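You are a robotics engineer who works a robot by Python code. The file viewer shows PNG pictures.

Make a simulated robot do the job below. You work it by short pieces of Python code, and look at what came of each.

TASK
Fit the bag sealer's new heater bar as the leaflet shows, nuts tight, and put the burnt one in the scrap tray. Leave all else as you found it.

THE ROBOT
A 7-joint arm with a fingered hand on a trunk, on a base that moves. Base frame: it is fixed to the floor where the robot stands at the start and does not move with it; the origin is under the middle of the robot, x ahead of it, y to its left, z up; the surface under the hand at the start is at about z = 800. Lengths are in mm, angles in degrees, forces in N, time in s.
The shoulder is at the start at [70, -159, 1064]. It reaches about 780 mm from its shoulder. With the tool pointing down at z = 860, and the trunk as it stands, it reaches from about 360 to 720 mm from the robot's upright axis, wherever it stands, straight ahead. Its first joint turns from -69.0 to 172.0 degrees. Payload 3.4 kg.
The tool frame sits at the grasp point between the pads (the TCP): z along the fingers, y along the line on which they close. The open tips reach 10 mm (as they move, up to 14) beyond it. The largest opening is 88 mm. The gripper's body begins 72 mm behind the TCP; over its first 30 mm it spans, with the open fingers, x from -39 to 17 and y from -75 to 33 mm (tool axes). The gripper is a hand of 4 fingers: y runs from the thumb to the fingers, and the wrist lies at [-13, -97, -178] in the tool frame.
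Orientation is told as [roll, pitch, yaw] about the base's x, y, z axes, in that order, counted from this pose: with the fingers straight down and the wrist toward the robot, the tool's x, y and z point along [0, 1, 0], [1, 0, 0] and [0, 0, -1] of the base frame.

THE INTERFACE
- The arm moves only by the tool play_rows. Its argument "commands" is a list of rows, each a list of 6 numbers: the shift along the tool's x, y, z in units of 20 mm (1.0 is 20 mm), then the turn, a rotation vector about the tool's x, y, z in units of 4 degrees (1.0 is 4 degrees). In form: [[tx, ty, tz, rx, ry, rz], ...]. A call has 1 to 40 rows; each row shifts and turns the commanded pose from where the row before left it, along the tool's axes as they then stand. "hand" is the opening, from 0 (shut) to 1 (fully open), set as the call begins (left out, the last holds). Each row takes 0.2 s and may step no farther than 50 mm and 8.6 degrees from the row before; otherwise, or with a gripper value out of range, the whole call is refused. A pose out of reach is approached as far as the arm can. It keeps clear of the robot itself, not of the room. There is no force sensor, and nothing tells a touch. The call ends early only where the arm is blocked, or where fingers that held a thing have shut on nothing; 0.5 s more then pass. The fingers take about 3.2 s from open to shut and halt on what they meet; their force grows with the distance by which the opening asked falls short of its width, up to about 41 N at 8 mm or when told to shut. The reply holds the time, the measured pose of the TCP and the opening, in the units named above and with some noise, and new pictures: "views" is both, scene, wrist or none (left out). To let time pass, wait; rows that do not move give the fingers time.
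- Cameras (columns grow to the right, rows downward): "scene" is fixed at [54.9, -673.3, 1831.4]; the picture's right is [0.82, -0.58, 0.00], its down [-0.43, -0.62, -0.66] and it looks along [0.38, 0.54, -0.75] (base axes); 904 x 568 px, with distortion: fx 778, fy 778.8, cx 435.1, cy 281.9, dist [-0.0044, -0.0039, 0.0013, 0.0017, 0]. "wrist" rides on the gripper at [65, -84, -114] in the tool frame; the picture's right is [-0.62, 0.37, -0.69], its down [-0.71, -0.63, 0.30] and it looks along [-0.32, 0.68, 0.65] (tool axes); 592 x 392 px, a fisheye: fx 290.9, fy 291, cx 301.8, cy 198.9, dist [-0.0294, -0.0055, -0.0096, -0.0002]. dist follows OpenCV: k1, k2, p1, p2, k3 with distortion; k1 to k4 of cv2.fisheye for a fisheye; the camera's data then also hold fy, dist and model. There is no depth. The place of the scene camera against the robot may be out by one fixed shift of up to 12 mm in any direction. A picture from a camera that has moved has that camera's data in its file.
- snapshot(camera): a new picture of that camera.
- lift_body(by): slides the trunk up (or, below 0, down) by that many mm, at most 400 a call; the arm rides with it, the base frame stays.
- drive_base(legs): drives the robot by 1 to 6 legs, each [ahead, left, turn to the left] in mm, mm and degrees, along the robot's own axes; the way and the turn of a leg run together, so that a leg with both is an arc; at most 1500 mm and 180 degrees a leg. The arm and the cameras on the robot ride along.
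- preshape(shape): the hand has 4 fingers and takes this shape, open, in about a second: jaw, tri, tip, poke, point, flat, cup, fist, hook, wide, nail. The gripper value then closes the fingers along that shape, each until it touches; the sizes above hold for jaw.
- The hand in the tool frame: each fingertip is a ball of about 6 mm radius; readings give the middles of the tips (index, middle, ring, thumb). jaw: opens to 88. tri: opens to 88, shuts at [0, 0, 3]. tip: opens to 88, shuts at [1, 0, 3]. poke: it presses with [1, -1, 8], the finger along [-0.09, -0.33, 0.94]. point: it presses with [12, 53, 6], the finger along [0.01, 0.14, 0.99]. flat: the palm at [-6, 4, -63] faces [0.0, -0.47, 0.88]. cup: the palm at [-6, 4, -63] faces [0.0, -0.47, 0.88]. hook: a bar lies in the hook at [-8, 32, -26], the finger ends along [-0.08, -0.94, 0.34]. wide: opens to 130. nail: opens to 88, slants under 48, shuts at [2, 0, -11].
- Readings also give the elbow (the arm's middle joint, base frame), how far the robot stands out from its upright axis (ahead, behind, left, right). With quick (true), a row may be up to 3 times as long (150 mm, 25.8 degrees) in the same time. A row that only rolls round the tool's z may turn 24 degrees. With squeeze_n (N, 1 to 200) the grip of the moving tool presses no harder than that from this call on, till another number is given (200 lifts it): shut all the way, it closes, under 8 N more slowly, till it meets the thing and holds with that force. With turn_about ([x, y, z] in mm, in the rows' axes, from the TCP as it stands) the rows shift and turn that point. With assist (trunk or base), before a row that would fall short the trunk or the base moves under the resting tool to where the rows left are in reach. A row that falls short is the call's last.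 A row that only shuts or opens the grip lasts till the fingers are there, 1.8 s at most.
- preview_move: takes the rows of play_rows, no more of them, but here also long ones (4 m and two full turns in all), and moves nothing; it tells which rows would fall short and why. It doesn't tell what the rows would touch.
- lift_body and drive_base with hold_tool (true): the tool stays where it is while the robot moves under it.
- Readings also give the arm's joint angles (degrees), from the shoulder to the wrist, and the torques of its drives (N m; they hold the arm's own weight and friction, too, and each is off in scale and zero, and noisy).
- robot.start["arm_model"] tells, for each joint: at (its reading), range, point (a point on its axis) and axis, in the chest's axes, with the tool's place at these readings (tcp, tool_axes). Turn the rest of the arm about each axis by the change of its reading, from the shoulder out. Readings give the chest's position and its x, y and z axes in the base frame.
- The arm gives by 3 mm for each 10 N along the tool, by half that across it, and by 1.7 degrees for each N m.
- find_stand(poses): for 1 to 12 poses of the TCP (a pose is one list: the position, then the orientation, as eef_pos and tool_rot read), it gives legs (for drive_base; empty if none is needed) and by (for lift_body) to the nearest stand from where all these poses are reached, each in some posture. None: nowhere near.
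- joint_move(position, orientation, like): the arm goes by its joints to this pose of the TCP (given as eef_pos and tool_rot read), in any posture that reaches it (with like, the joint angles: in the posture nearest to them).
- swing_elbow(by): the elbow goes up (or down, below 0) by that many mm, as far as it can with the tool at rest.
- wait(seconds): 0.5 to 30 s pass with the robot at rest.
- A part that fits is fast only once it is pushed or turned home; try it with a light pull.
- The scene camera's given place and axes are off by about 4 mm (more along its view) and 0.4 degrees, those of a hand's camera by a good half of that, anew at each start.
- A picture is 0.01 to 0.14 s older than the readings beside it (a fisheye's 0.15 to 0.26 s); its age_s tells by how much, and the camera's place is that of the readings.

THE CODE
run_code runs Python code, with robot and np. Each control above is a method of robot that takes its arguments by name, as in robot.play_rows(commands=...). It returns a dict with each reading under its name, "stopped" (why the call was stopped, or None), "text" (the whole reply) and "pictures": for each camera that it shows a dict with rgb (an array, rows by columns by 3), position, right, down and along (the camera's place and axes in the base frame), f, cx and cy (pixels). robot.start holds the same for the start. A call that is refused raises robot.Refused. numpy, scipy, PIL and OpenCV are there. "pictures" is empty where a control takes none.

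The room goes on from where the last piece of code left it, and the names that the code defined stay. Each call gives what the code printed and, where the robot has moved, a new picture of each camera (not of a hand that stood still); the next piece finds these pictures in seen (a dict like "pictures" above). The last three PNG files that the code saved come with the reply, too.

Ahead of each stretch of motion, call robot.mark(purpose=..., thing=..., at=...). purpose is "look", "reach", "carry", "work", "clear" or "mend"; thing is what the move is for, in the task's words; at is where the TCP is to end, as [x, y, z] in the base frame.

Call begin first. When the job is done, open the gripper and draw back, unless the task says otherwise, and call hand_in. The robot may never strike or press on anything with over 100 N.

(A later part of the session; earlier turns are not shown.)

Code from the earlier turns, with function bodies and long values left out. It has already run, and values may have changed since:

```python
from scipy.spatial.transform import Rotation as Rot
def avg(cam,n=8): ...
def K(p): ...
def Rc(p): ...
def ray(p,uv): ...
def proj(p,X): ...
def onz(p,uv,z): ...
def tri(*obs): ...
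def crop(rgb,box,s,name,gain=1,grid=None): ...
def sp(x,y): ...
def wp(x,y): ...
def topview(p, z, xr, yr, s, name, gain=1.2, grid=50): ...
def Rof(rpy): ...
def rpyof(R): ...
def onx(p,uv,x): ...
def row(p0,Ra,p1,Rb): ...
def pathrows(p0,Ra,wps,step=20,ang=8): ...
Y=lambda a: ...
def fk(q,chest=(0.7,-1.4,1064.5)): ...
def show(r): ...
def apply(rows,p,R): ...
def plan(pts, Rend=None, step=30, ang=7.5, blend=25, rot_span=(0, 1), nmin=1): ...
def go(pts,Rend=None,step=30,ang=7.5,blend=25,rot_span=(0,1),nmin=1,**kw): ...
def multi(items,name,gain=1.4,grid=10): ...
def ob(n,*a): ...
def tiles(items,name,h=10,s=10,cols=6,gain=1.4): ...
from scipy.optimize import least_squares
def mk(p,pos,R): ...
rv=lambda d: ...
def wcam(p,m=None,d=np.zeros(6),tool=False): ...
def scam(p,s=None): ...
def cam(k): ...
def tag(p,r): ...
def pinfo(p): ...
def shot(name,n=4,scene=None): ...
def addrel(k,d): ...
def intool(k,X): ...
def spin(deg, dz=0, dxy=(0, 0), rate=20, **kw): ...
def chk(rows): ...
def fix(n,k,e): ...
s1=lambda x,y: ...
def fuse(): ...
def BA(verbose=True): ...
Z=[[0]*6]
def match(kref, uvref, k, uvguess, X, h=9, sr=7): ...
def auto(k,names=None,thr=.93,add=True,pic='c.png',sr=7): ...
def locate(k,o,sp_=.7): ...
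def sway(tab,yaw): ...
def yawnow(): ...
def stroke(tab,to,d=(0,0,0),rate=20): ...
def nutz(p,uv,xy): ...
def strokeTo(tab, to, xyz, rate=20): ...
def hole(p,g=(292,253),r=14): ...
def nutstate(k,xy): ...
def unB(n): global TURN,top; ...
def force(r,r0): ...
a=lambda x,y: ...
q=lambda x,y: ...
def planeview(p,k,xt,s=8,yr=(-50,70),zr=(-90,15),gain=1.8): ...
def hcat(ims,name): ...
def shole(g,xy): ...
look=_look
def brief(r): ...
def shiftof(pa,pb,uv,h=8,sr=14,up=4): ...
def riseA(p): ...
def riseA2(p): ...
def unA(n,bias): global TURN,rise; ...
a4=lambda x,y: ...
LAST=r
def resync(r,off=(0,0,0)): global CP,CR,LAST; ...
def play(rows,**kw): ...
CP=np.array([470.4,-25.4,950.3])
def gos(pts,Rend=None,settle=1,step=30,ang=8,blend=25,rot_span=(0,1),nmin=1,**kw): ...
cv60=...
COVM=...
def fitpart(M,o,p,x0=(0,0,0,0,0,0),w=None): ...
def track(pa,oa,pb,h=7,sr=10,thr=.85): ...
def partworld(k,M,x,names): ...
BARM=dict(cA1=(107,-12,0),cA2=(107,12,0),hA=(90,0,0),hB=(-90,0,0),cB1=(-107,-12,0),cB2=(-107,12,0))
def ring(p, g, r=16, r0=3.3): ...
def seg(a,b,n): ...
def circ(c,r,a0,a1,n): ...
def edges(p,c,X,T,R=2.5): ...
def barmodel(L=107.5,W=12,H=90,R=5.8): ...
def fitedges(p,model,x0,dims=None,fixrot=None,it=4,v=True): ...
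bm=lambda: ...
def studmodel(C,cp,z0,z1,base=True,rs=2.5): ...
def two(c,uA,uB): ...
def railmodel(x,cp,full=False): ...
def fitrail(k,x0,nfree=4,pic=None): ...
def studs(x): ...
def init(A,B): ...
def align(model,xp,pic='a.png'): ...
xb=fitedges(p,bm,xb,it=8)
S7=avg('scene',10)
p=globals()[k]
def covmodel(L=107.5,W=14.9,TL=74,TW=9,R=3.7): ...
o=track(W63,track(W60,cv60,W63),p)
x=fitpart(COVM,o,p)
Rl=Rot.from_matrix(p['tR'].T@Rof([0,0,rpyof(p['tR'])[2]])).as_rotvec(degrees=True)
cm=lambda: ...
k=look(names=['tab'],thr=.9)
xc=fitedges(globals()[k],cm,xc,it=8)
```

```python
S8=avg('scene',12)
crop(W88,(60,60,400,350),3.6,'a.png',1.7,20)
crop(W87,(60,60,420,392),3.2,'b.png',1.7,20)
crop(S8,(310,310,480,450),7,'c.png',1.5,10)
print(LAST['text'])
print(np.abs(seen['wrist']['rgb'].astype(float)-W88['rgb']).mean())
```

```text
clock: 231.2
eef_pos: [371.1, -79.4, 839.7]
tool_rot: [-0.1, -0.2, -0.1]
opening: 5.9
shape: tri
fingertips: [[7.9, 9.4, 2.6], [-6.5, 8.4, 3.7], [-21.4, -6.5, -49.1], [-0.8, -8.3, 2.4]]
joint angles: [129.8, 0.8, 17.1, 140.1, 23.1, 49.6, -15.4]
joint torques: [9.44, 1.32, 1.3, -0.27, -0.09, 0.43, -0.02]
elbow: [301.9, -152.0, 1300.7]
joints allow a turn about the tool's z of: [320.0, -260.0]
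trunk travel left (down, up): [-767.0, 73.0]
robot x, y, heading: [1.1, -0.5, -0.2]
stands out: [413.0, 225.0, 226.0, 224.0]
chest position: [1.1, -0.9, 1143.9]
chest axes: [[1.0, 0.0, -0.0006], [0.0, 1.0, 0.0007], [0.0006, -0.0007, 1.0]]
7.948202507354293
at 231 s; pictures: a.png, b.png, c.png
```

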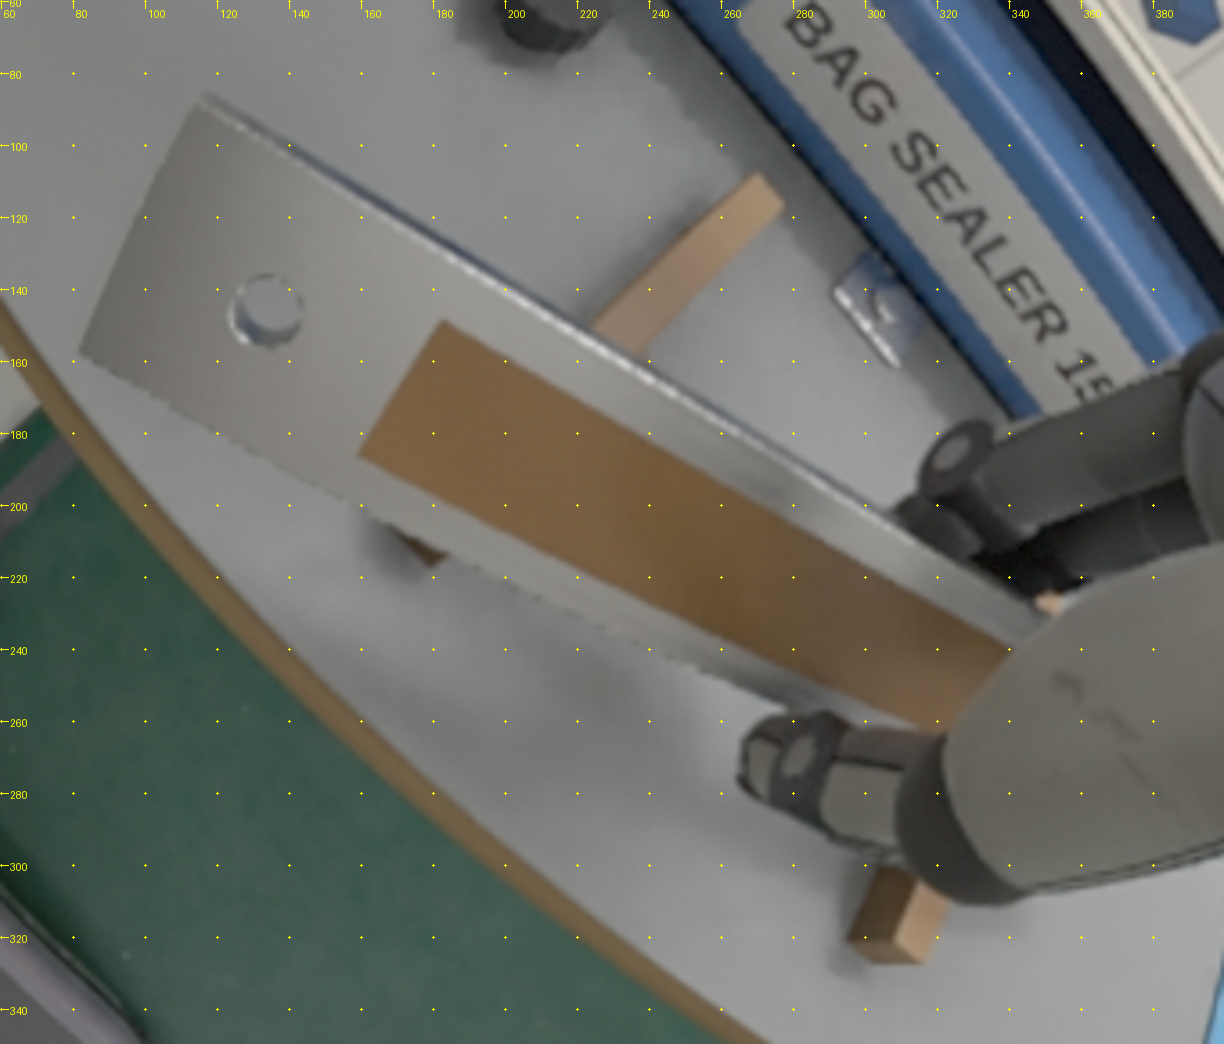

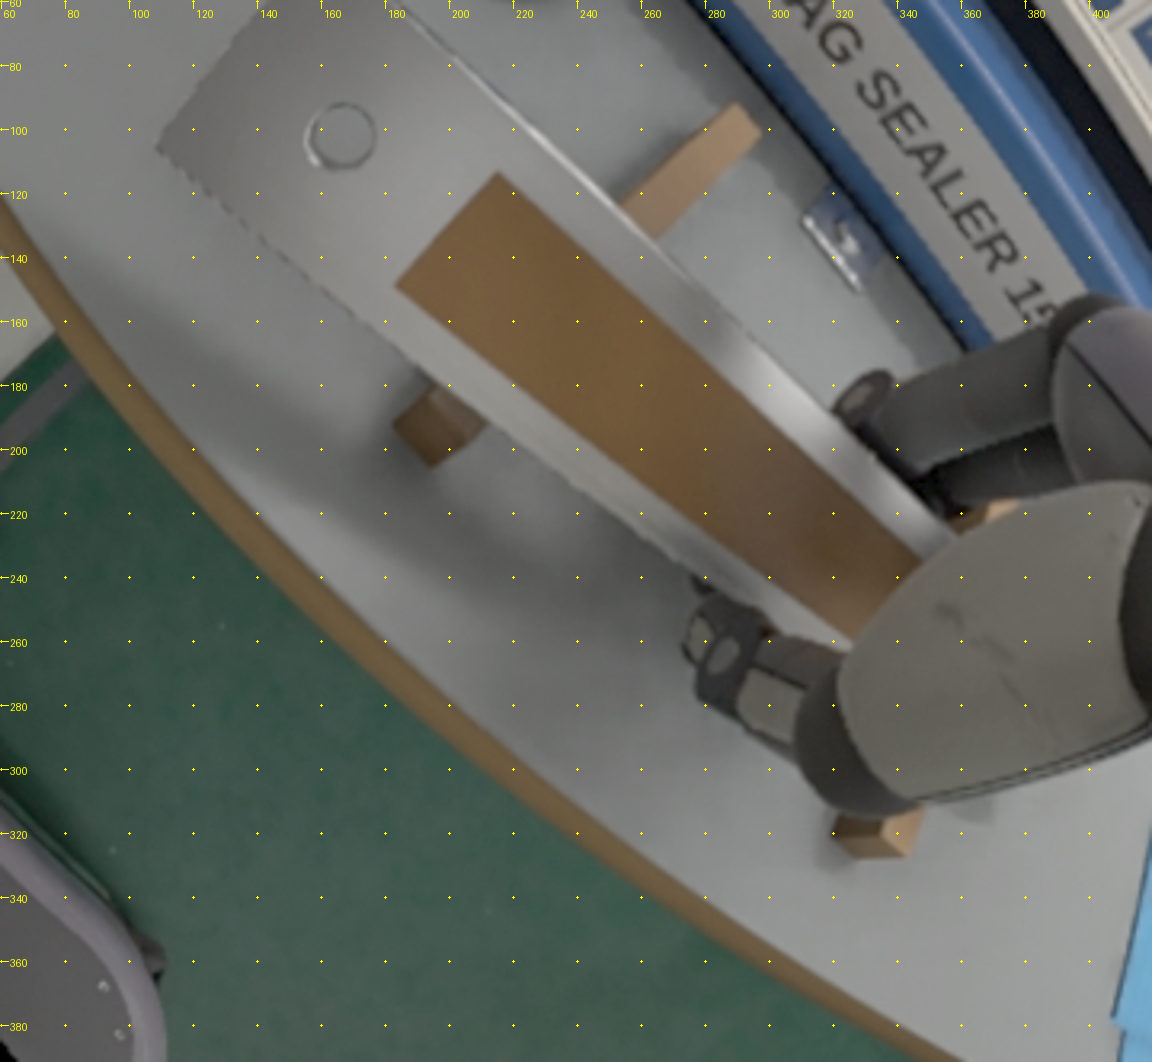

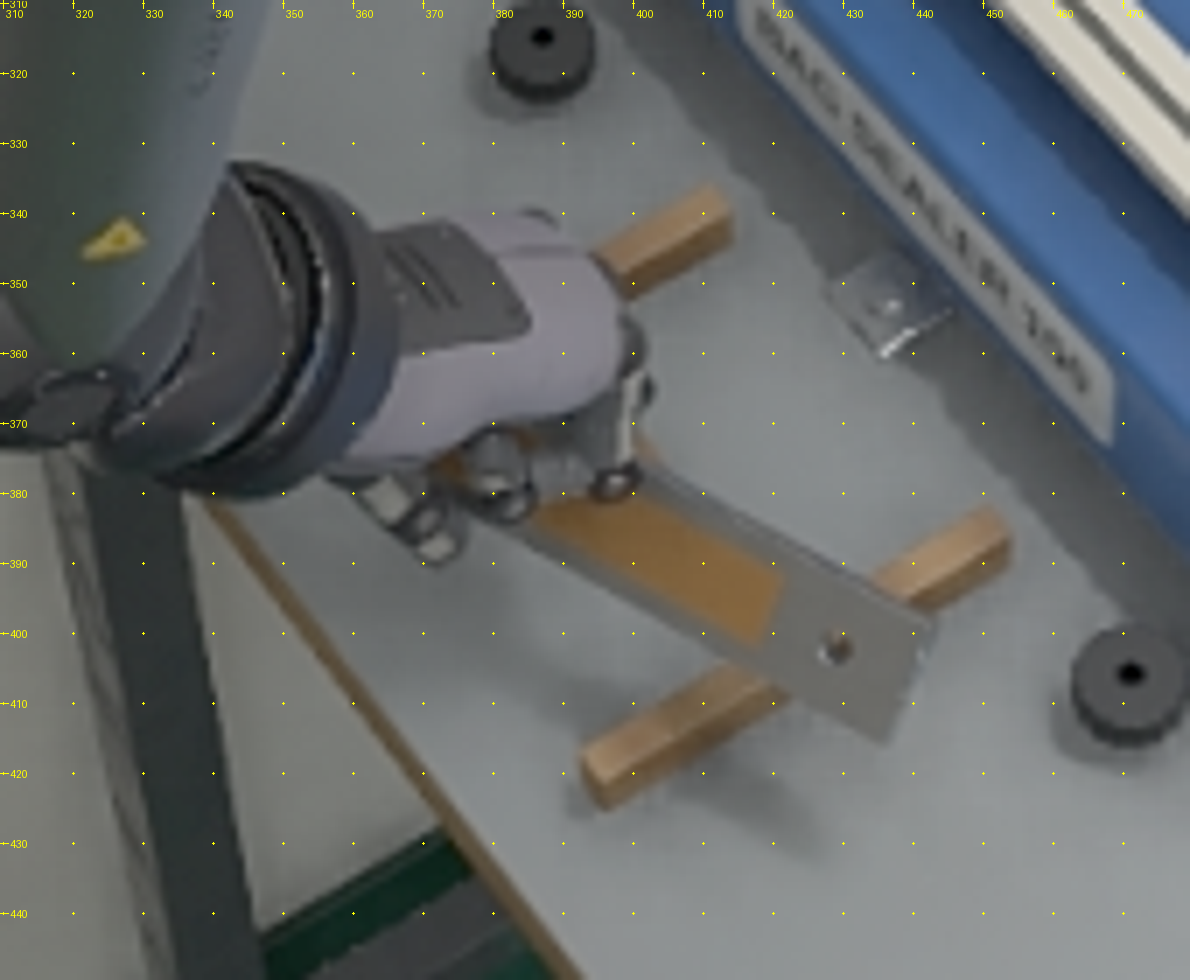

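```python
k=look(names=['tab'],thr=.9);p=globals()[k]
a=lambda x,y:(60+x/3.6-.5,60+y/3.6-.5);s=lambda x,y:(310+x/7-.5,310+y/7-.5)
o88=dict(cA1=a(77,353),cA2=a(199,97),hA=a(266,311),tA1=a(356,456),tA2=a(442,319))
o=track(W88,o88,p,thr=.8);print({n:np.round(np.array(o[n])-o88[n],1) for n in o})
so=dict(hB=s(835,650),tB1=s(758,648),tB2=s(787,572),cB1=s(888,746),cB2=s(932,626))
def fit2(k,o,S,so,x0):
    c=cam(k);pp=globals()[k];cs=scam(S)
    def f(x):
        W=lambda ns:(np.array([COVM[n] for n in ns],float)@rv(x[3:]).T+x[:3])@pp['tR'].T+pp['tp']
        return np.r_[(proj(c,W(o))-np.array(list(o.values()))).ravel(),(proj(cs,W(so))-np.array(list(so.values()))).ravel()]
    r=least_squares(f,np.array(x0,float));print(r.x,'res',np.abs(r.fun).max());return r.x
xt=fit2(k,o,S8,so,[0,0,-15,-55,0,-15])
M2=dict(COVM,c=(0,0,2),lo=(0,-15,2),hi=(0,15,2),loA=(55,-15,4),loB=(-55,-15,4))
for n,v in partworld(k,M2,xt,['hA','hB','c','lo','hi','loA','loB','cA1','cB1']).items():print(n,v)
print('normal',p['tR']@rv(xt[3:])@[0,0,-1])
# spine of the rest
c=cam('W75');multi([(W75,(90,130,290,350),5)],'a.png',1.6)
hcat([topview(cam('W75'),808,(350,480),(-160,0),4,None,grid=10),topview(cam('S7'),808,(350,480),(-160,0),4,None,grid=10)],'b.png')
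hcat([topview(cam('W76'),808,(350,480),(-160,0),4,None,grid=10),topview(cam('W85'),808,(350,480),(-160,0),4,None,grid=10)],'c.png')
```

```text
cam-tcp [370.59 -79.69 839.48] [-0.08 -0.05 -0.29] | eef [371.1 -79.4 839.7] [-0.1 -0.2 -0.1] | cmd [369.6 -78.5 836.6] [-0.  -0.  -0.4]
{'cA1': array([0., 0.]), 'cA2': array([0., 0.]), 'hA': array([0., 0.]), 'tA1': array([0., 0.]), 'tA2': array([0., 0.])}
[  1.6    5.26 -14.93 -55.45  12.62 -19.94] res 0.7562967612756211
hA [341.66   5.13 856.82]
hB [ 410.02 -161.32  852.  ]
c [377.37 -77.44 853.31]
lo [369.6  -80.27 840.8 ]
hi [385.15 -74.61 865.82]
loA [350.25 -28.75 841.17]
loB [ 392.02 -130.46  838.22]
cA1 [327.43  18.02 844.76]
cB1 [ 408.7  -179.87  839.03]
normal [-0.77 -0.33  0.55]
at 231 s; pictures: a.png, b.png, c.png
```

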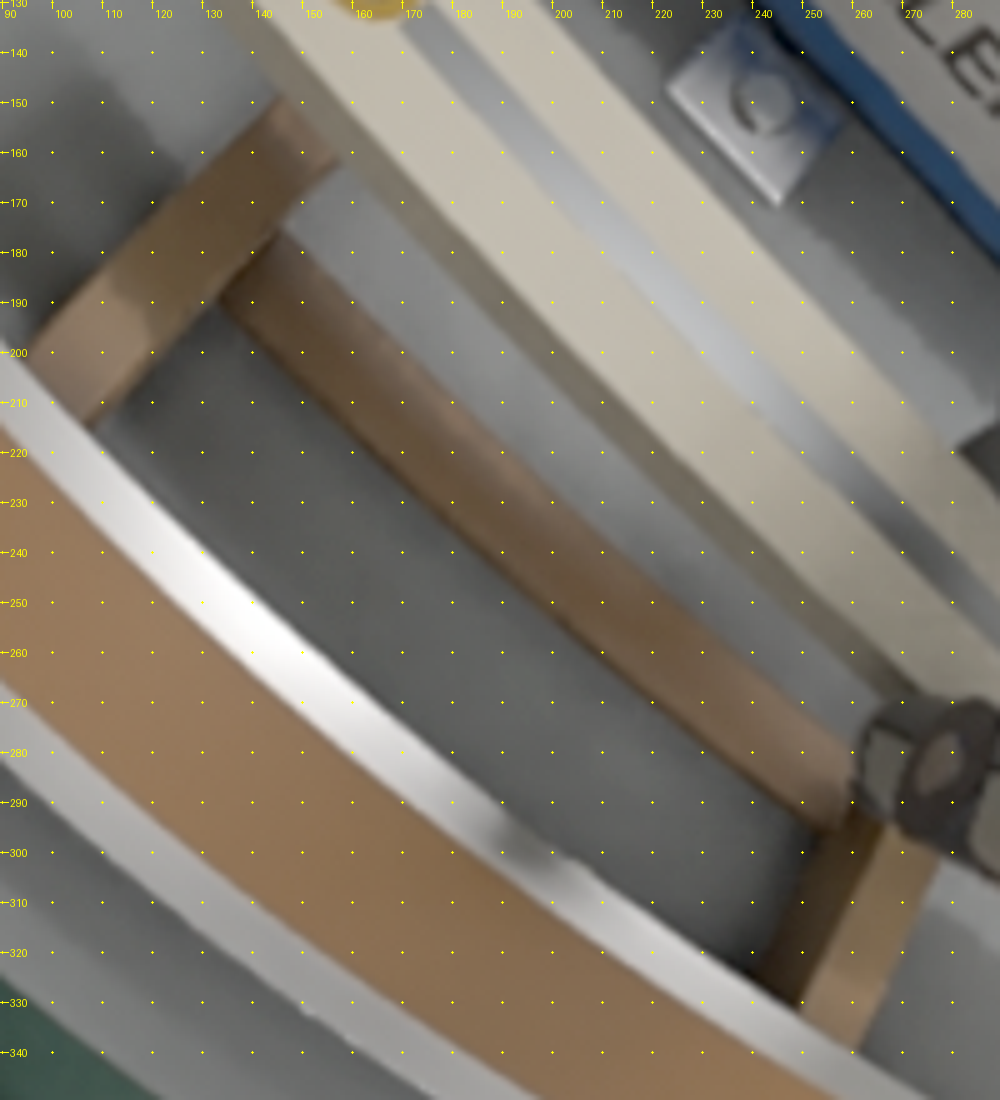

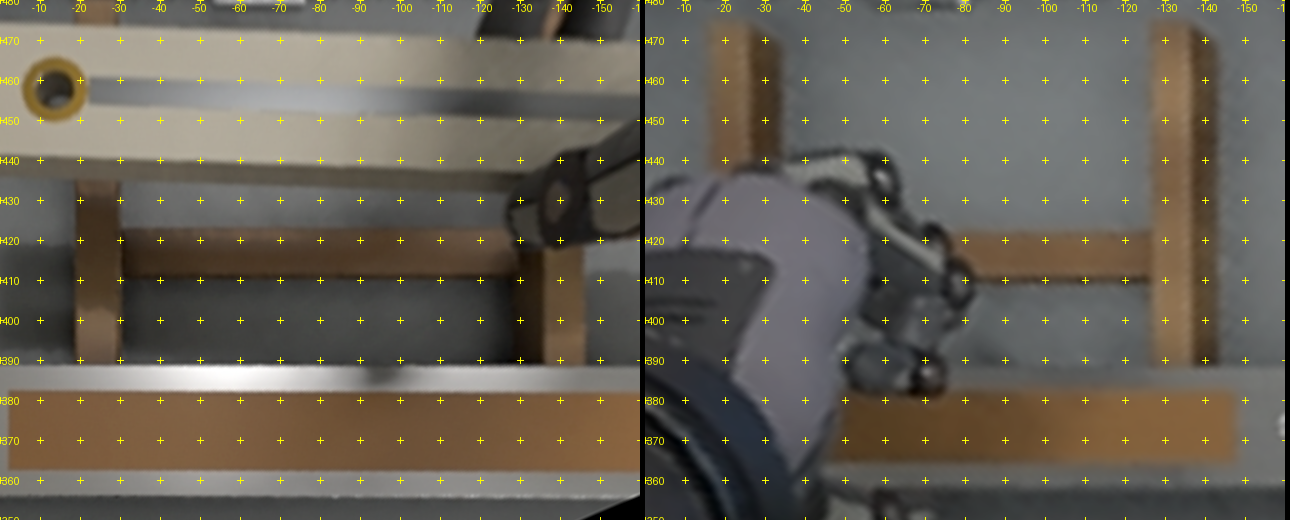

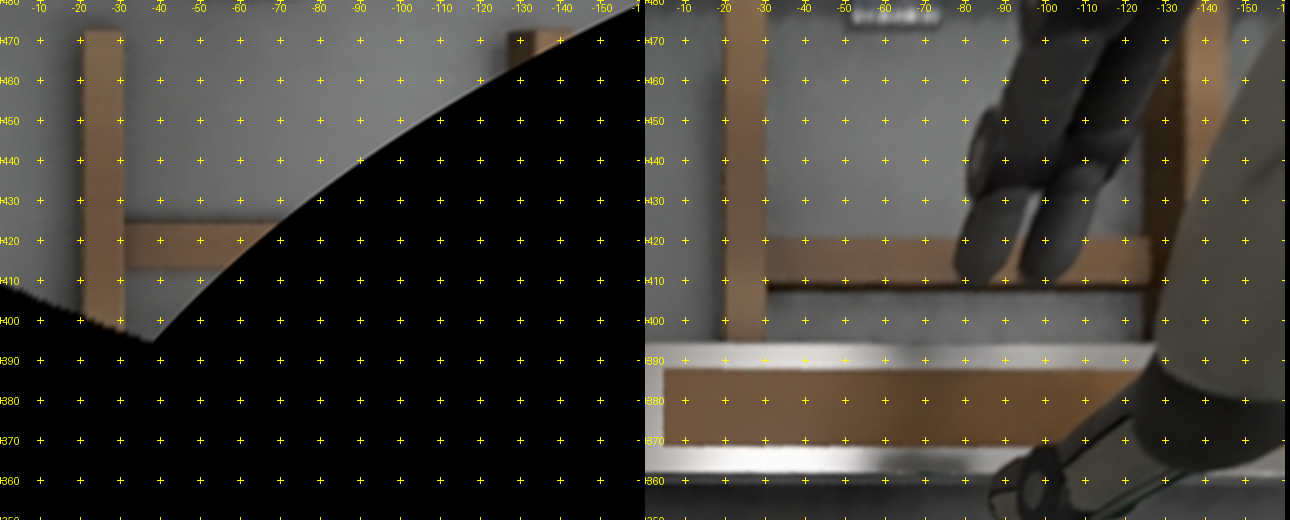

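```python
robot.mark(purpose='mend',thing='cover strip',at=[388,-79,812])
r=gos([[386.5,-78.5,830],[386.5,-78.5,815]],Y(-22),step=3.5,ang=2.6,blend=6,rot_span=(0,.75))
k=look(names=['tab'],thr=.9);p=globals()[k]
o=track(W88,o88,p,thr=.8,sr=14);print({n:np.round(np.array(o[n])-o88[n],1) for n in o})
S9=avg('scene',8);crop(S9,(310,310,480,450),7,'c.png',1.5,10);crop(p,(60,60,400,350),3.6,'a.png',1.7,20)
```

```text
t 234.6 pos [388.3, -78.0, 816.9] rot [0.0, 0.2, -21.9] open 5.2 stop None
   cmd [386.5 -78.5 815. ] [ -0.  -0. -22.] tips [[6.8, 8.6, 4.1], [-6.5, 8.4, 3.7], [-20.4, -6.0, -48.2], [0.2, -9.9, 2.7]]
   q [124.7, -4.7, 21.3, 131.3, 46.4, 50.8, -10.5] tau [9.38, 1.03, 1.27, -0.87, -0.07, 0.44, -0.01] chest [1.0, -0.8, 1143.9]
cam-tcp [388.44 -77.73 817.87] [ -0.02   0.13 -21.88] | eef [388.3 -78.  816.9] [ -0.    0.2 -21.9] | cmd [386.5 -78.5 815. ] [ -0.  -0. -22.]
{'cA1': array([-3.7,  4.3]), 'cA2': array([-2.5,  1.8]), 'hA': array([-1. ,  4.3]), 'tA1': array([-0.2,  4.3]), 'tA2': array([0.5, 3.8])}
at 235 s; pictures: scene, wrist, c.png, a.png
```

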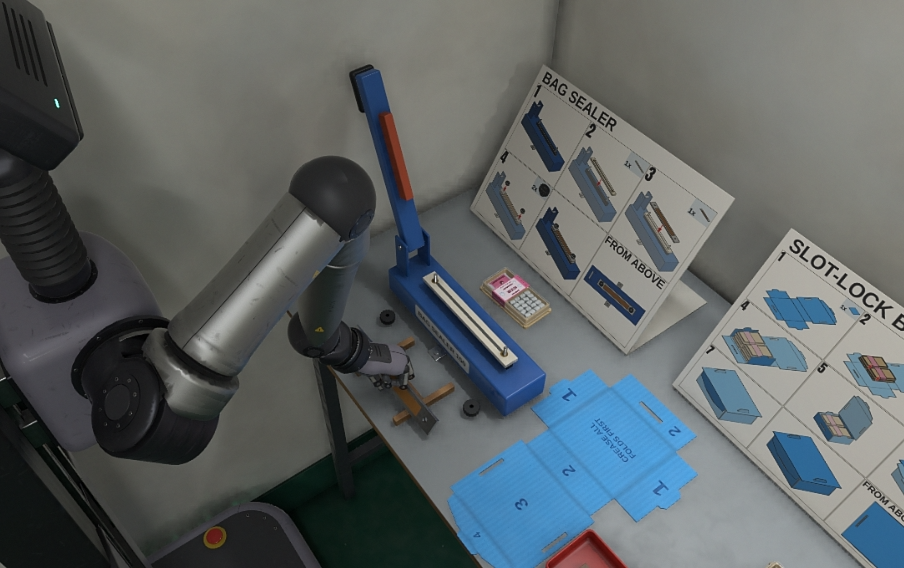

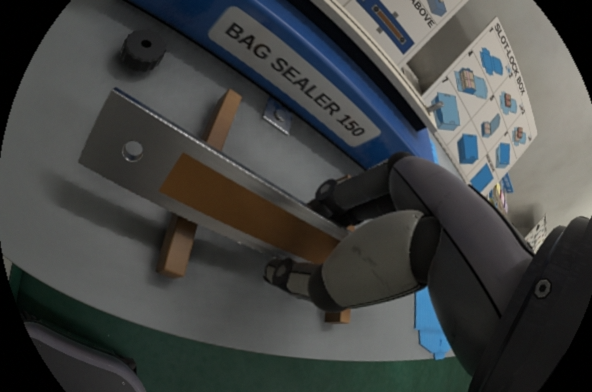

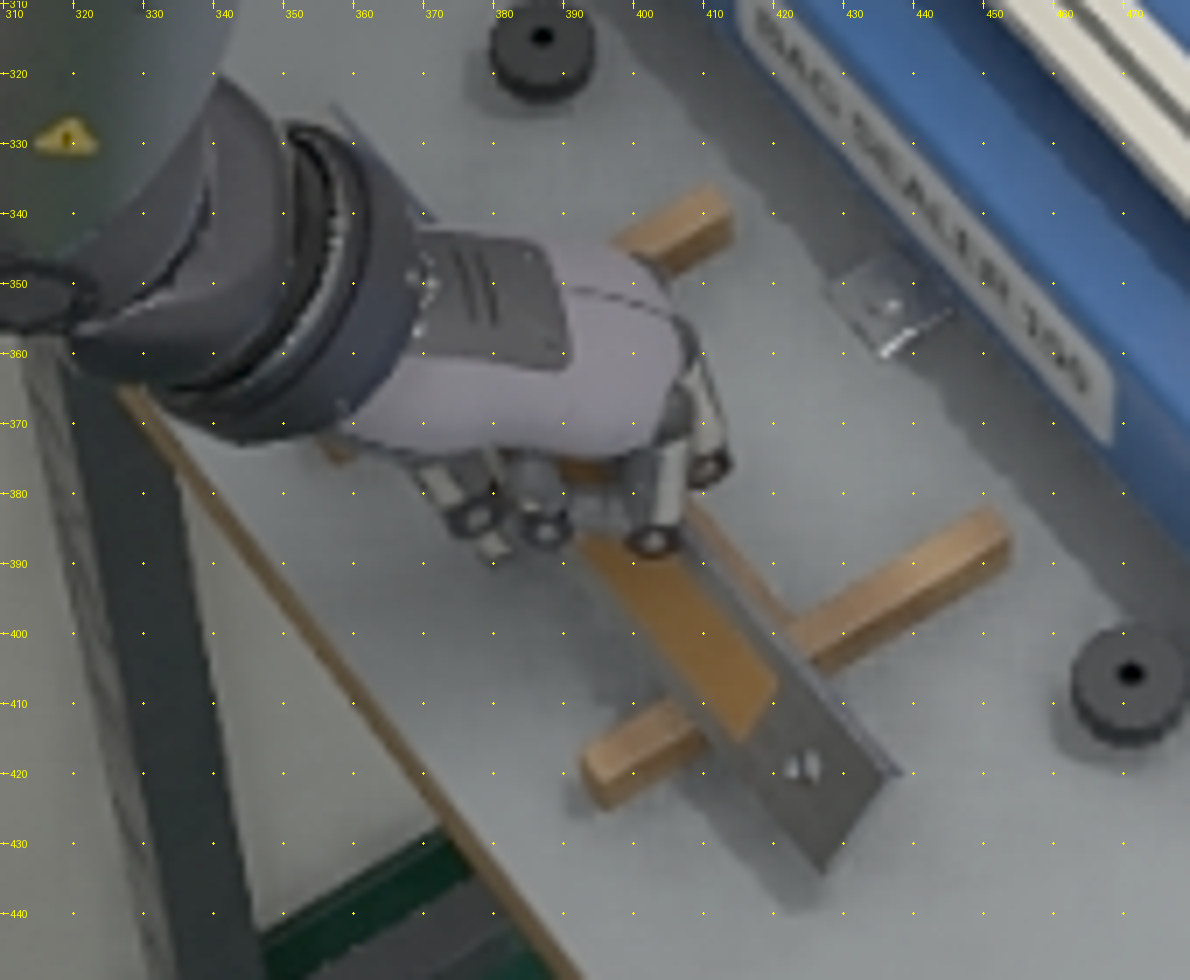

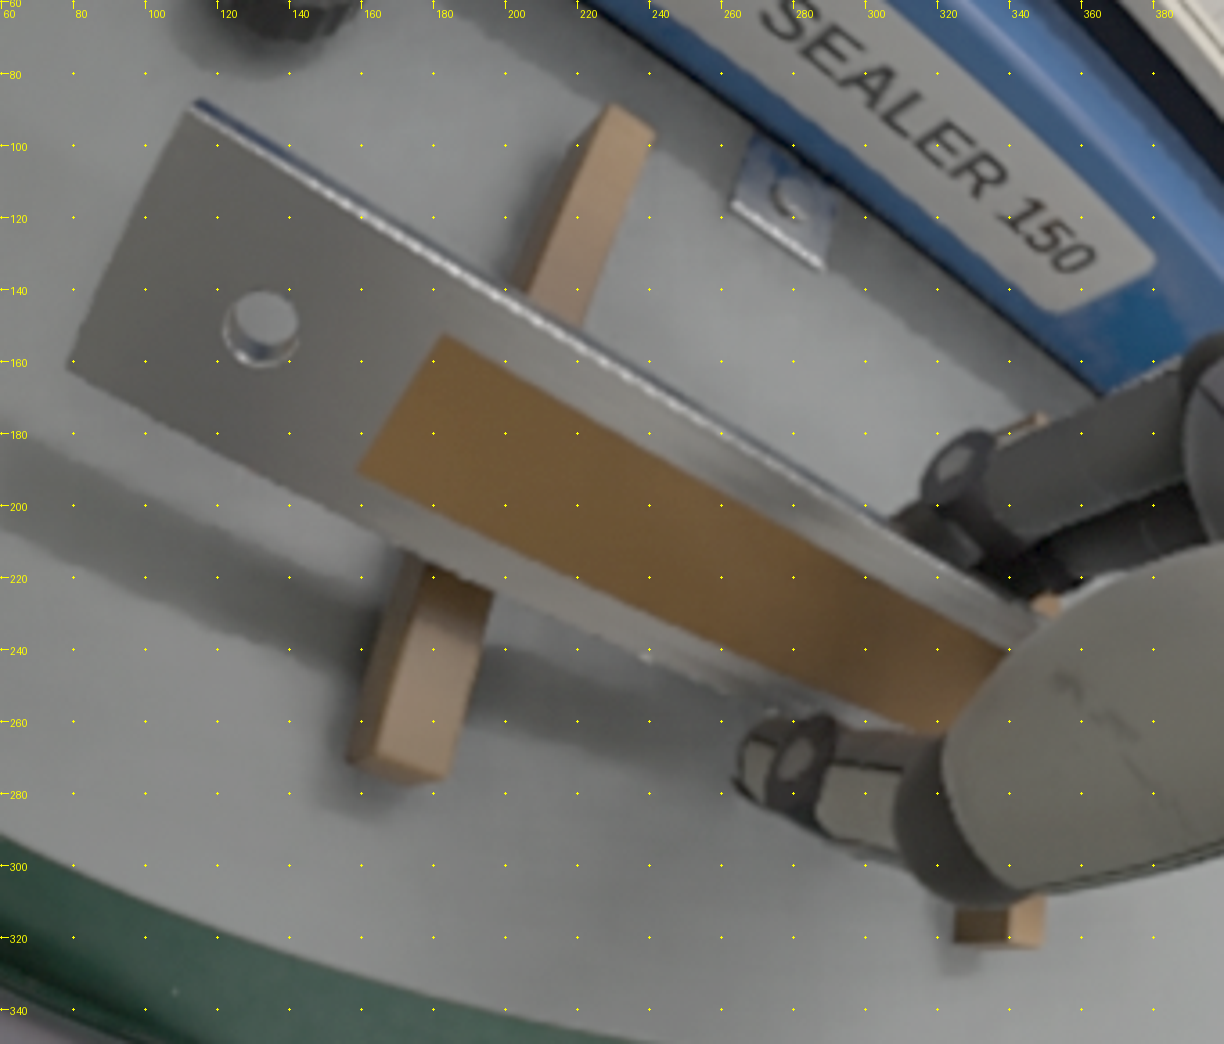

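```python
r=go([CP+[2,0,-4]],step=2)
robot.mark(purpose='mend',thing='cover strip',at=[406,-79,814])
r=gos([CP+[15,0,.5]],Y(-8),step=2,ang=2,hand=54/88,settle=2)
k=look(names=['tab'],thr=.9);p=globals()[k]
S9=avg('scene',8);crop(S9,(310,310,480,450),7,'c.png',1.5,10)
hcat([topview(cam(k),818,(330,480),(-220,60),4,None,grid=20)],'a.png')
```

```text
t 235.7 pos [390.5, -77.7, 813.9] rot [0.0, 0.1, -21.9] open 6.6 stop None
   cmd [388.5 -78.5 811. ] [ -0.  -0. -22.] tips [[6.9, 10.4, 4.2], [-7.0, 6.5, 3.0], [-20.4, -6.0, -48.2], [-0.9, -9.8, 1.4]]
   q [123.8, -4.9, 21.0, 130.5, 46.2, 50.8, -10.4] tau [9.19, 1.28, 0.97, -0.25, -0.05, 0.36, 0.0] chest [1.0, -0.7, 1143.9]
t 238.2 pos [404.2, -78.8, 812.6] rot [-0.3, 0.0, -7.9] open 52.9 stop None
   cmd [403.5 -78.5 811.5] [-0. -0. -8.] tips [[6.7, 33.6, 3.1], [-6.8, 32.9, 3.3], [-21.3, -6.1, -47.4], [-0.1, -33.6, 1.8]]
   q [124.3, -2.3, 16.7, 130.3, 30.4, 47.0, -14.2] tau [10.24, 1.86, 0.89, -0.48, -0.11, 0.44, -0.02] chest [1.0, -0.9, 1143.9]
cam-tcp [405.02 -79.23 813.25] [-0.22 -0.1  -7.81] | eef [404.2 -78.8 812.6] [-0.3  0.  -7.9] | cmd [403.5 -78.5 811.5] [-0. -0. -8.]
at 238 s; pictures: scene, wrist, c.png, a.png
```

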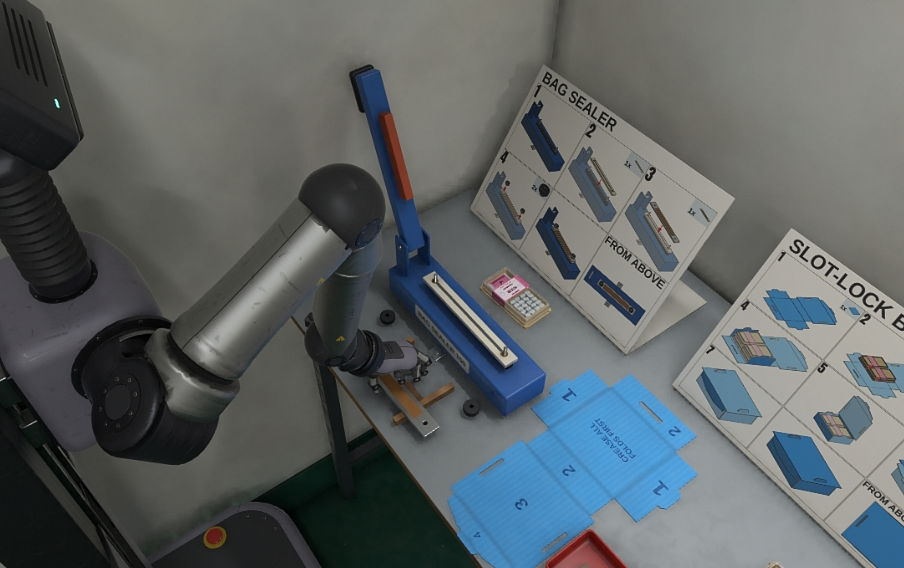

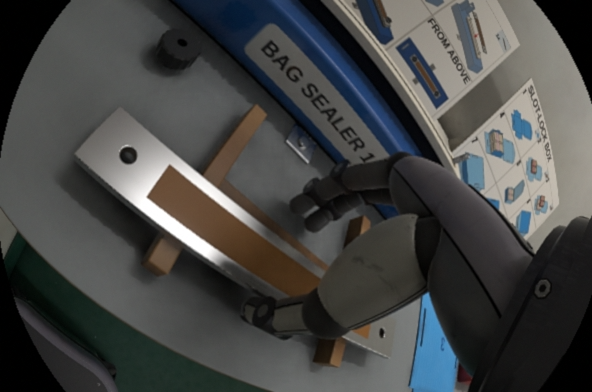

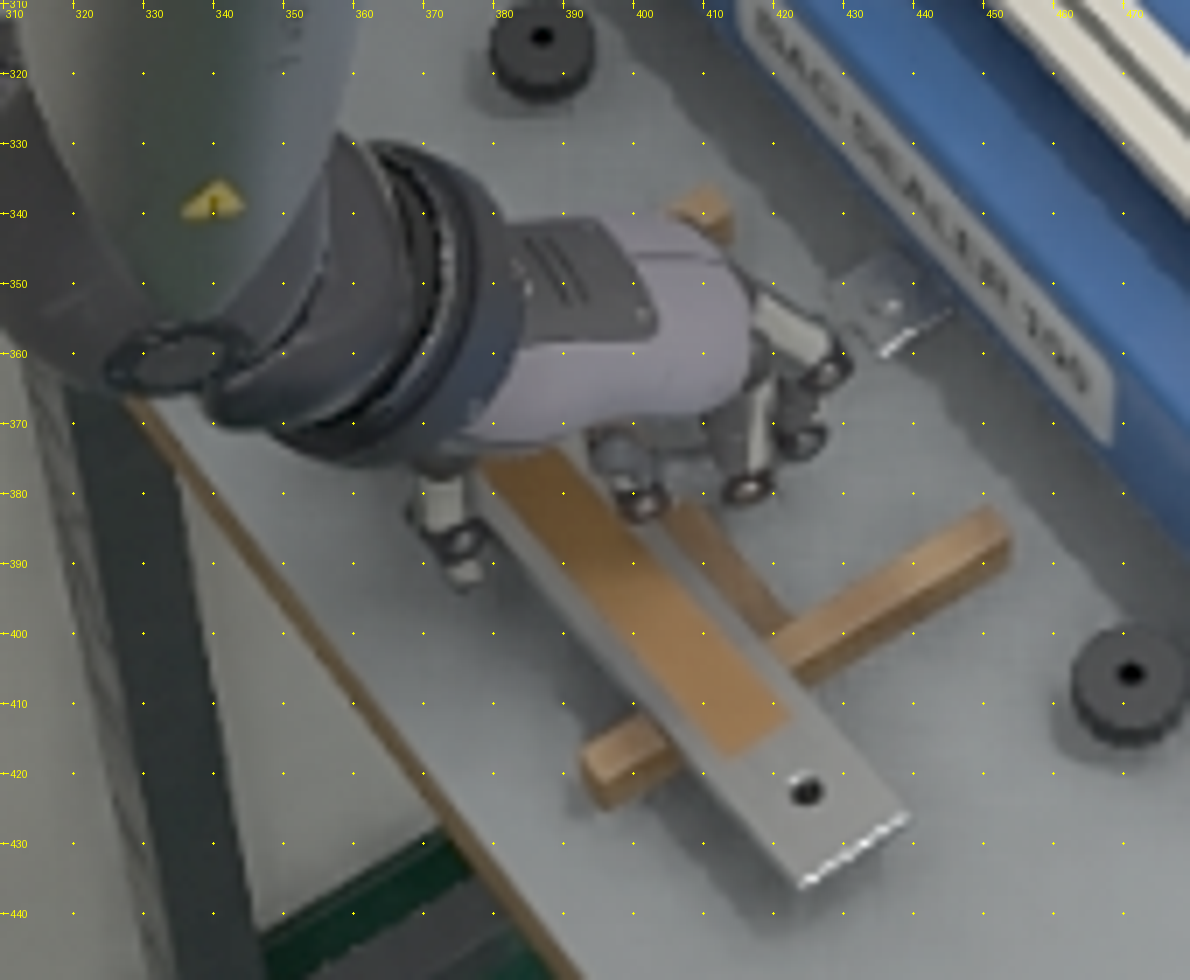

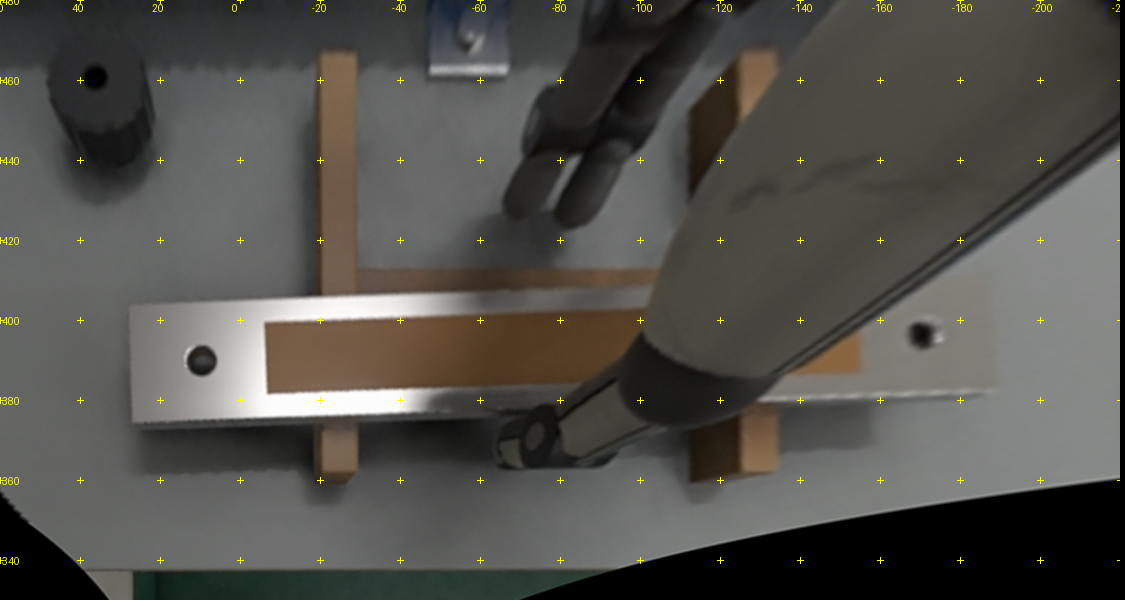

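```python
cm=lambda:covmodel(107.73,14.78,74.08,8.97,3.68)
for kk,x0 in (('W58',[-2,.8,1.5,0,0,.4]),('W59',[-2,.5,.8,0,0,.4]),('W61',[-2.3,.5,.8,.4,.7,.3]),('W86',[-.7,0,2,0,0,0])):
    print(kk,end=' ');fitedges(globals()[kk],cm,np.array(x0,float),it=5)
robot.mark(purpose='mend',thing='cover strip',at=[393.3,-80,819.5])
r=gos([CP+[-11.3,-.7,7]],Y(1.9),step=5,ang=4,hand=42/88,settle=2)
k=look(names=['tab'],thr=.9);p=globals()[k]
o=track(W86,{n:tuple(proj(wcam(W86,tool=True),np.array(COVM[n])+[-.74,-.11,1.96])) for n in ('hA','hB','tA1','tA2','tB1')},p,thr=.8);x=fitpart(COVM,o,p)
xc=fitedges(p,cm,x,fixrot=[.1,.1])
```

```text
W58 fit [-2.2   0.78  1.57  0.16  0.    0.44] sd [0.04 0.06 0.07 0.15 0.06 0.05] rms px 0.3 n 134
W59 fit [-2.13  0.6   0.29  0.12 -0.05  0.69] sd [0.04 0.06 0.07 0.14 0.06 0.05] rms px 0.31 n 133
W61 fit [-2.36  0.66  0.69  0.49  0.74  0.44] sd [0.04 0.06 0.08 0.15 0.07 0.05] rms px 0.22 n 128
W86 fit [-0.68 -0.1   1.97  0.22 -0.03  0.06] sd [0.04 0.06 0.08 0.15 0.07 0.05] rms px 0.22 n 133
t 239.5 pos [393.0, -79.9, 822.1] rot [-0.2, 0.0, 2.0] open 42.4 stop None
   cmd [392.2 -79.2 818.5] [-0.  -0.   1.9] tips [[7.2, 27.0, 3.0], [-7.6, 27.3, 3.0], [-21.0, -6.2, -45.8], [0.3, -28.6, 1.2]]
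   q [125.9, 0.8, 14.6, 134.1, 18.9, 46.8, -15.9] tau [10.19, 1.4, 0.82, -0.05, -0.15, 0.3, -0.03] chest [1.0, -0.9, 1143.9]
cam-tcp [393.66 -80.33 821.52] [-0.23 -0.05  1.88] | eef [393.  -79.9 822.1] [-0.2  0.   2. ] | cmd [392.2 -79.2 818.5] [-0.  -0.   1.9]
in tool [-0.72  4.71  1.46 -0.33 -0.04 -1.35] sd [0.2  0.52 0.7  1.69 0.5  0.37] max res px 0.17431919602989865
fit [-0.75  4.56  1.16  0.09  0.09 -1.46] sd [0.03 0.05 0.06 0.06 0.04 0.04] rms px 0.28 n 128
at 240 s; pictures: scene, wrist
```

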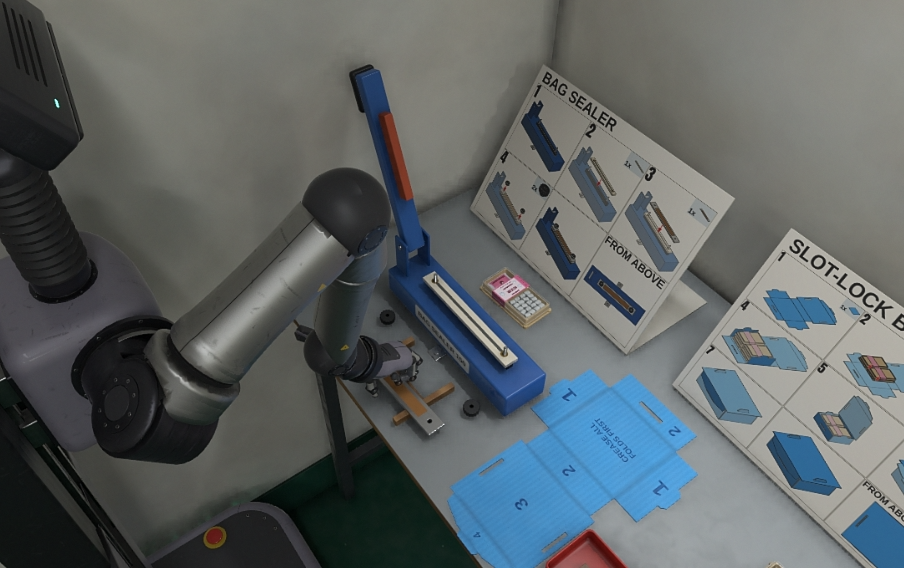

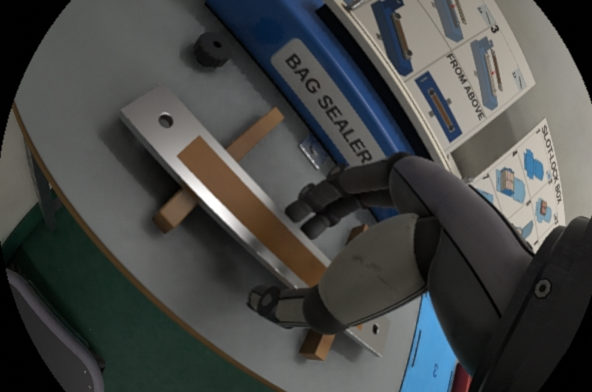

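```python
S10=avg('scene',10)
hcat([topview(cam('W92'),818,(330,480),(-220,60),4,None,grid=20)],'a.png')
hcat([topview(cam('S10'),818,(330,480),(-220,-60),4,None,grid=20),topview(cam('S9'),818,(330,480),(-220,-60),4,None,grid=20)],'b.png')
print(fitedges(W92,cm,xc))
for kk,g in (('W86',(231,38)),('W91',(183,43)),('W92',(215,44)),('W85',(218,47)),('W73',(135,48))):
    uv,ar=hole(globals()[kk],g,7);print(kk,uv,onz(cam(kk),uv,815.3))
```

```text
fit [-0.73  4.59  1.2   0.02  0.06 -1.44] sd [0.04 0.07 0.08 0.14 0.06 0.05] rms px 0.29 n 128
[-0.73  4.59  1.2   0.02  0.06 -1.44]
W86 [231.23  37.2 ] [462.94  36.93 815.3 ]
W91 [181.83  42.25] [463.9   37.33 815.3 ]
W92 [216.74  44.  ] [466.52  39.   815.3 ]
W85 [220.3   48.46] [466.12  38.7  815.3 ]
W73 [134.47  48.41] [465.12  37.89 815.3 ]
at 240 s; pictures: a.png, b.png
```

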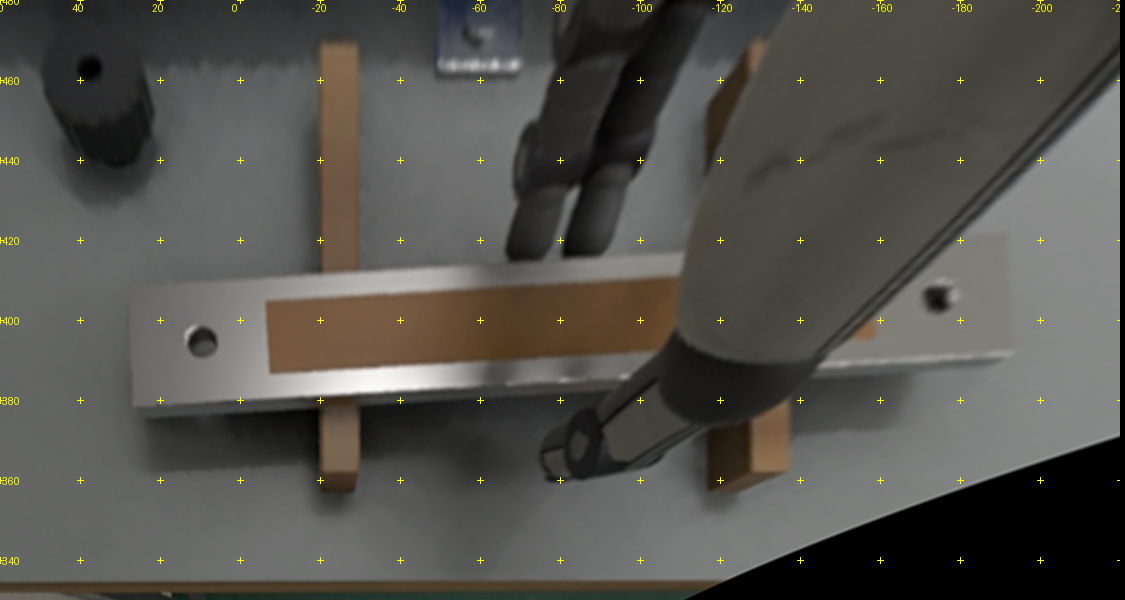

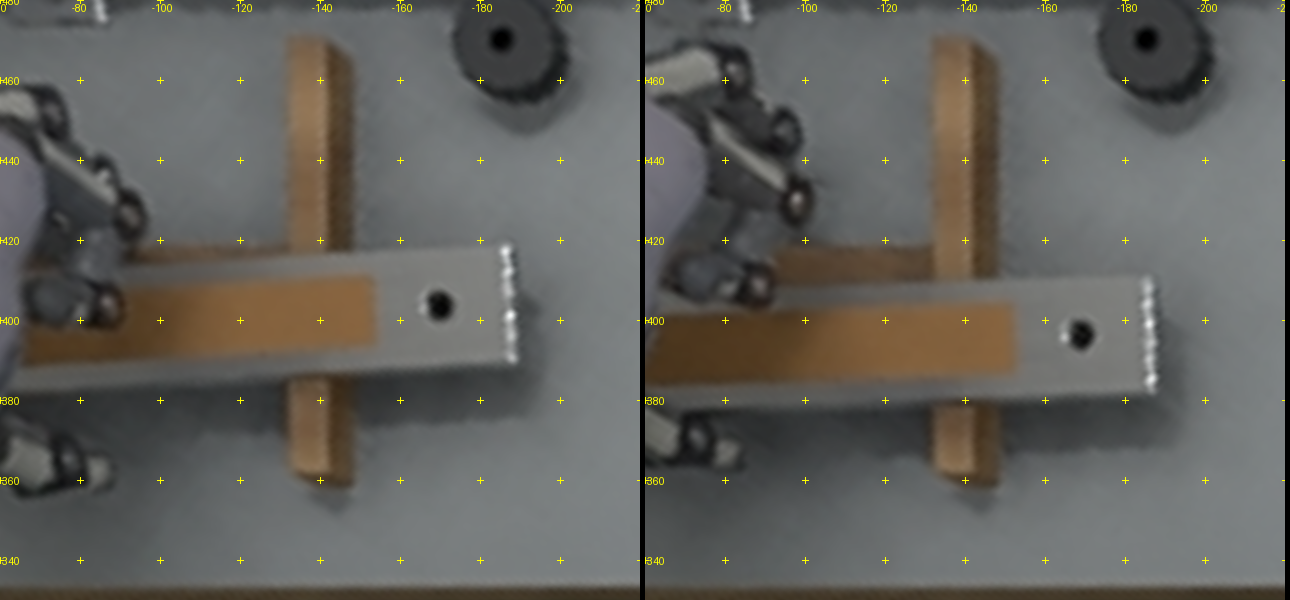

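```python
def still(t=.5):
    global LAST
    r=robot.wait(seconds=t);LAST=r;print('   settled',r['eef_pos'],r['tool_rot'],r['opening'],r['stopped']);return r
r=gos([CP+[4.6,-.3,-1.3]],Y(3.3),step=5,settle=0);still()
k=look(names=['tab'],thr=.9);p=globals()[k]
o=track(W86,{n:tuple(proj(wcam(W86,tool=True),np.array(COVM[n])+[-.74,-.11,1.96])) for n in ('hA','hB','tA1','tA2','tB1')},p,thr=.8);x=fitpart(COVM,o,p)
xc=fitedges(p,cm,x,fixrot=[.1,.1])
```

```text
t 240.1 pos [398.3, -80.2, 819.5] rot [-0.3, 0.1, 3.4] open 42.5 stop None
   cmd [396.8 -79.5 817.2] [-0.   0.   3.3] tips [[7.2, 27.0, 3.0], [-7.6, 27.3, 3.0], [-21.0, -6.2, -45.8], [-1.0, -27.4, 2.0]]
   q [125.9, 1.4, 14.0, 133.1, 17.1, 45.4, -16.7] tau [10.07, 1.06, 0.54, -0.58, -0.14, 0.32, -0.08] chest [1.2, -1.1, 1143.9]
   settled [398.4, -80.2, 819.7] [-0.3, 0.1, 3.4] 42.5 None
cam-tcp [398.63 -81.02 819.95] [-0.16  0.12  3.47] | eef [398.4 -80.2 819.7] [-0.3  0.1  3.4] | cmd [396.8 -79.5 817.2] [-0.   0.   3.3]
in tool [ 0.36 -0.31  1.33  0.19  0.11  0.2 ] sd [0.18 0.37 0.48 1.31 0.45 0.31] max res px 0.14583183325157734
fit [ 0.4  -0.28  1.37  0.09  0.05  0.3 ] sd [0.03 0.05 0.06 0.06 0.04 0.04] rms px 0.21 n 129
at 241 s; pictures: scene, wrist
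```

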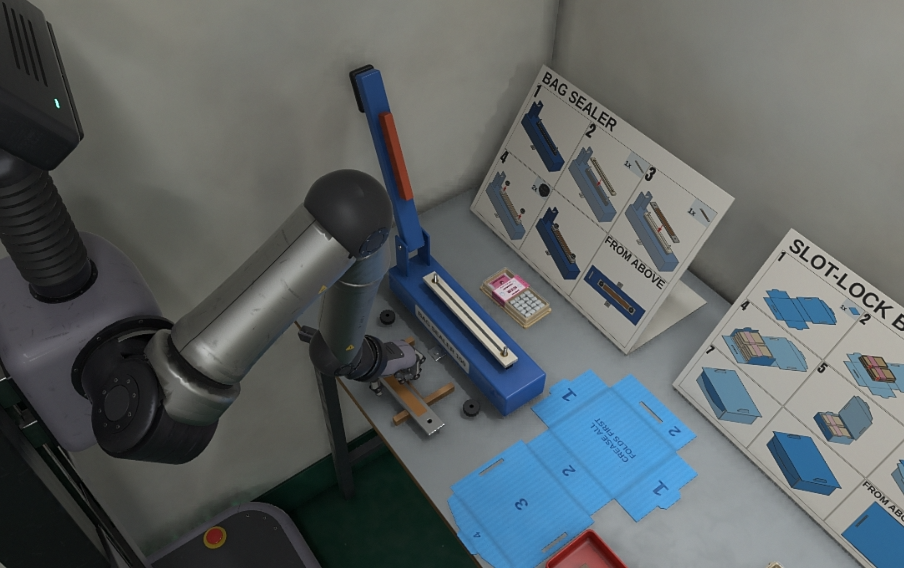

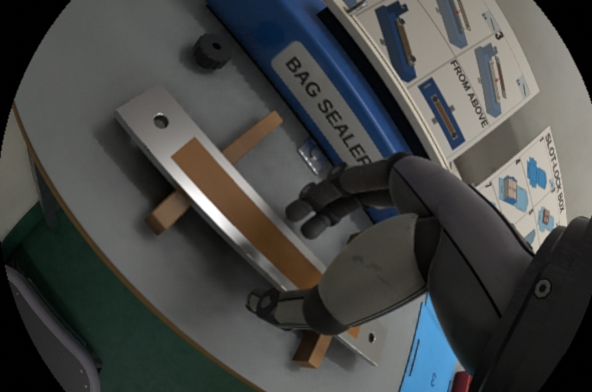

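```python
robot.mark(purpose='reach',thing='cover strip',at=[398.4,-80.5,819.7])
r=play(Z*3,hand=.2,squeeze_n=13)
k=look(names=['tab'],thr=.9);xc=fitedges(globals()[k],cm,xc,it=8)
```

```text
t 242.1 pos [398.4, -80.1, 819.6] rot [-0.3, 0.1, 3.4] open 26.4 stop None
   cmd [396.8 -79.5 817.2] [-0.   0.   3.3] tips [[6.7, 18.9, 3.0], [-8.1, 18.8, 3.4], [-21.2, -5.4, -52.4], [0.0, -18.8, 2.1]]
   q [125.9, 1.4, 14.0, 133.1, 17.0, 45.4, -16.6] tau [9.93, 0.6, 1.18, -0.21, -0.06, 0.38, -0.02] chest [1.1, -0.9, 1143.9]
cam-tcp [398.64 -80.92 819.81] [-0.17  0.11  3.48] | eef [398.4 -80.1 819.6] [-0.3  0.1  3.4] | cmd [396.8 -79.5 817.2] [-0.   0.   3.3]
fit [0.1  0.74 1.12 0.58 0.04 0.6 ] sd [0.04 0.07 0.08 0.15 0.07 0.05] rms px 0.25 n 132
at 242 s; pictures: scene, wrist
```

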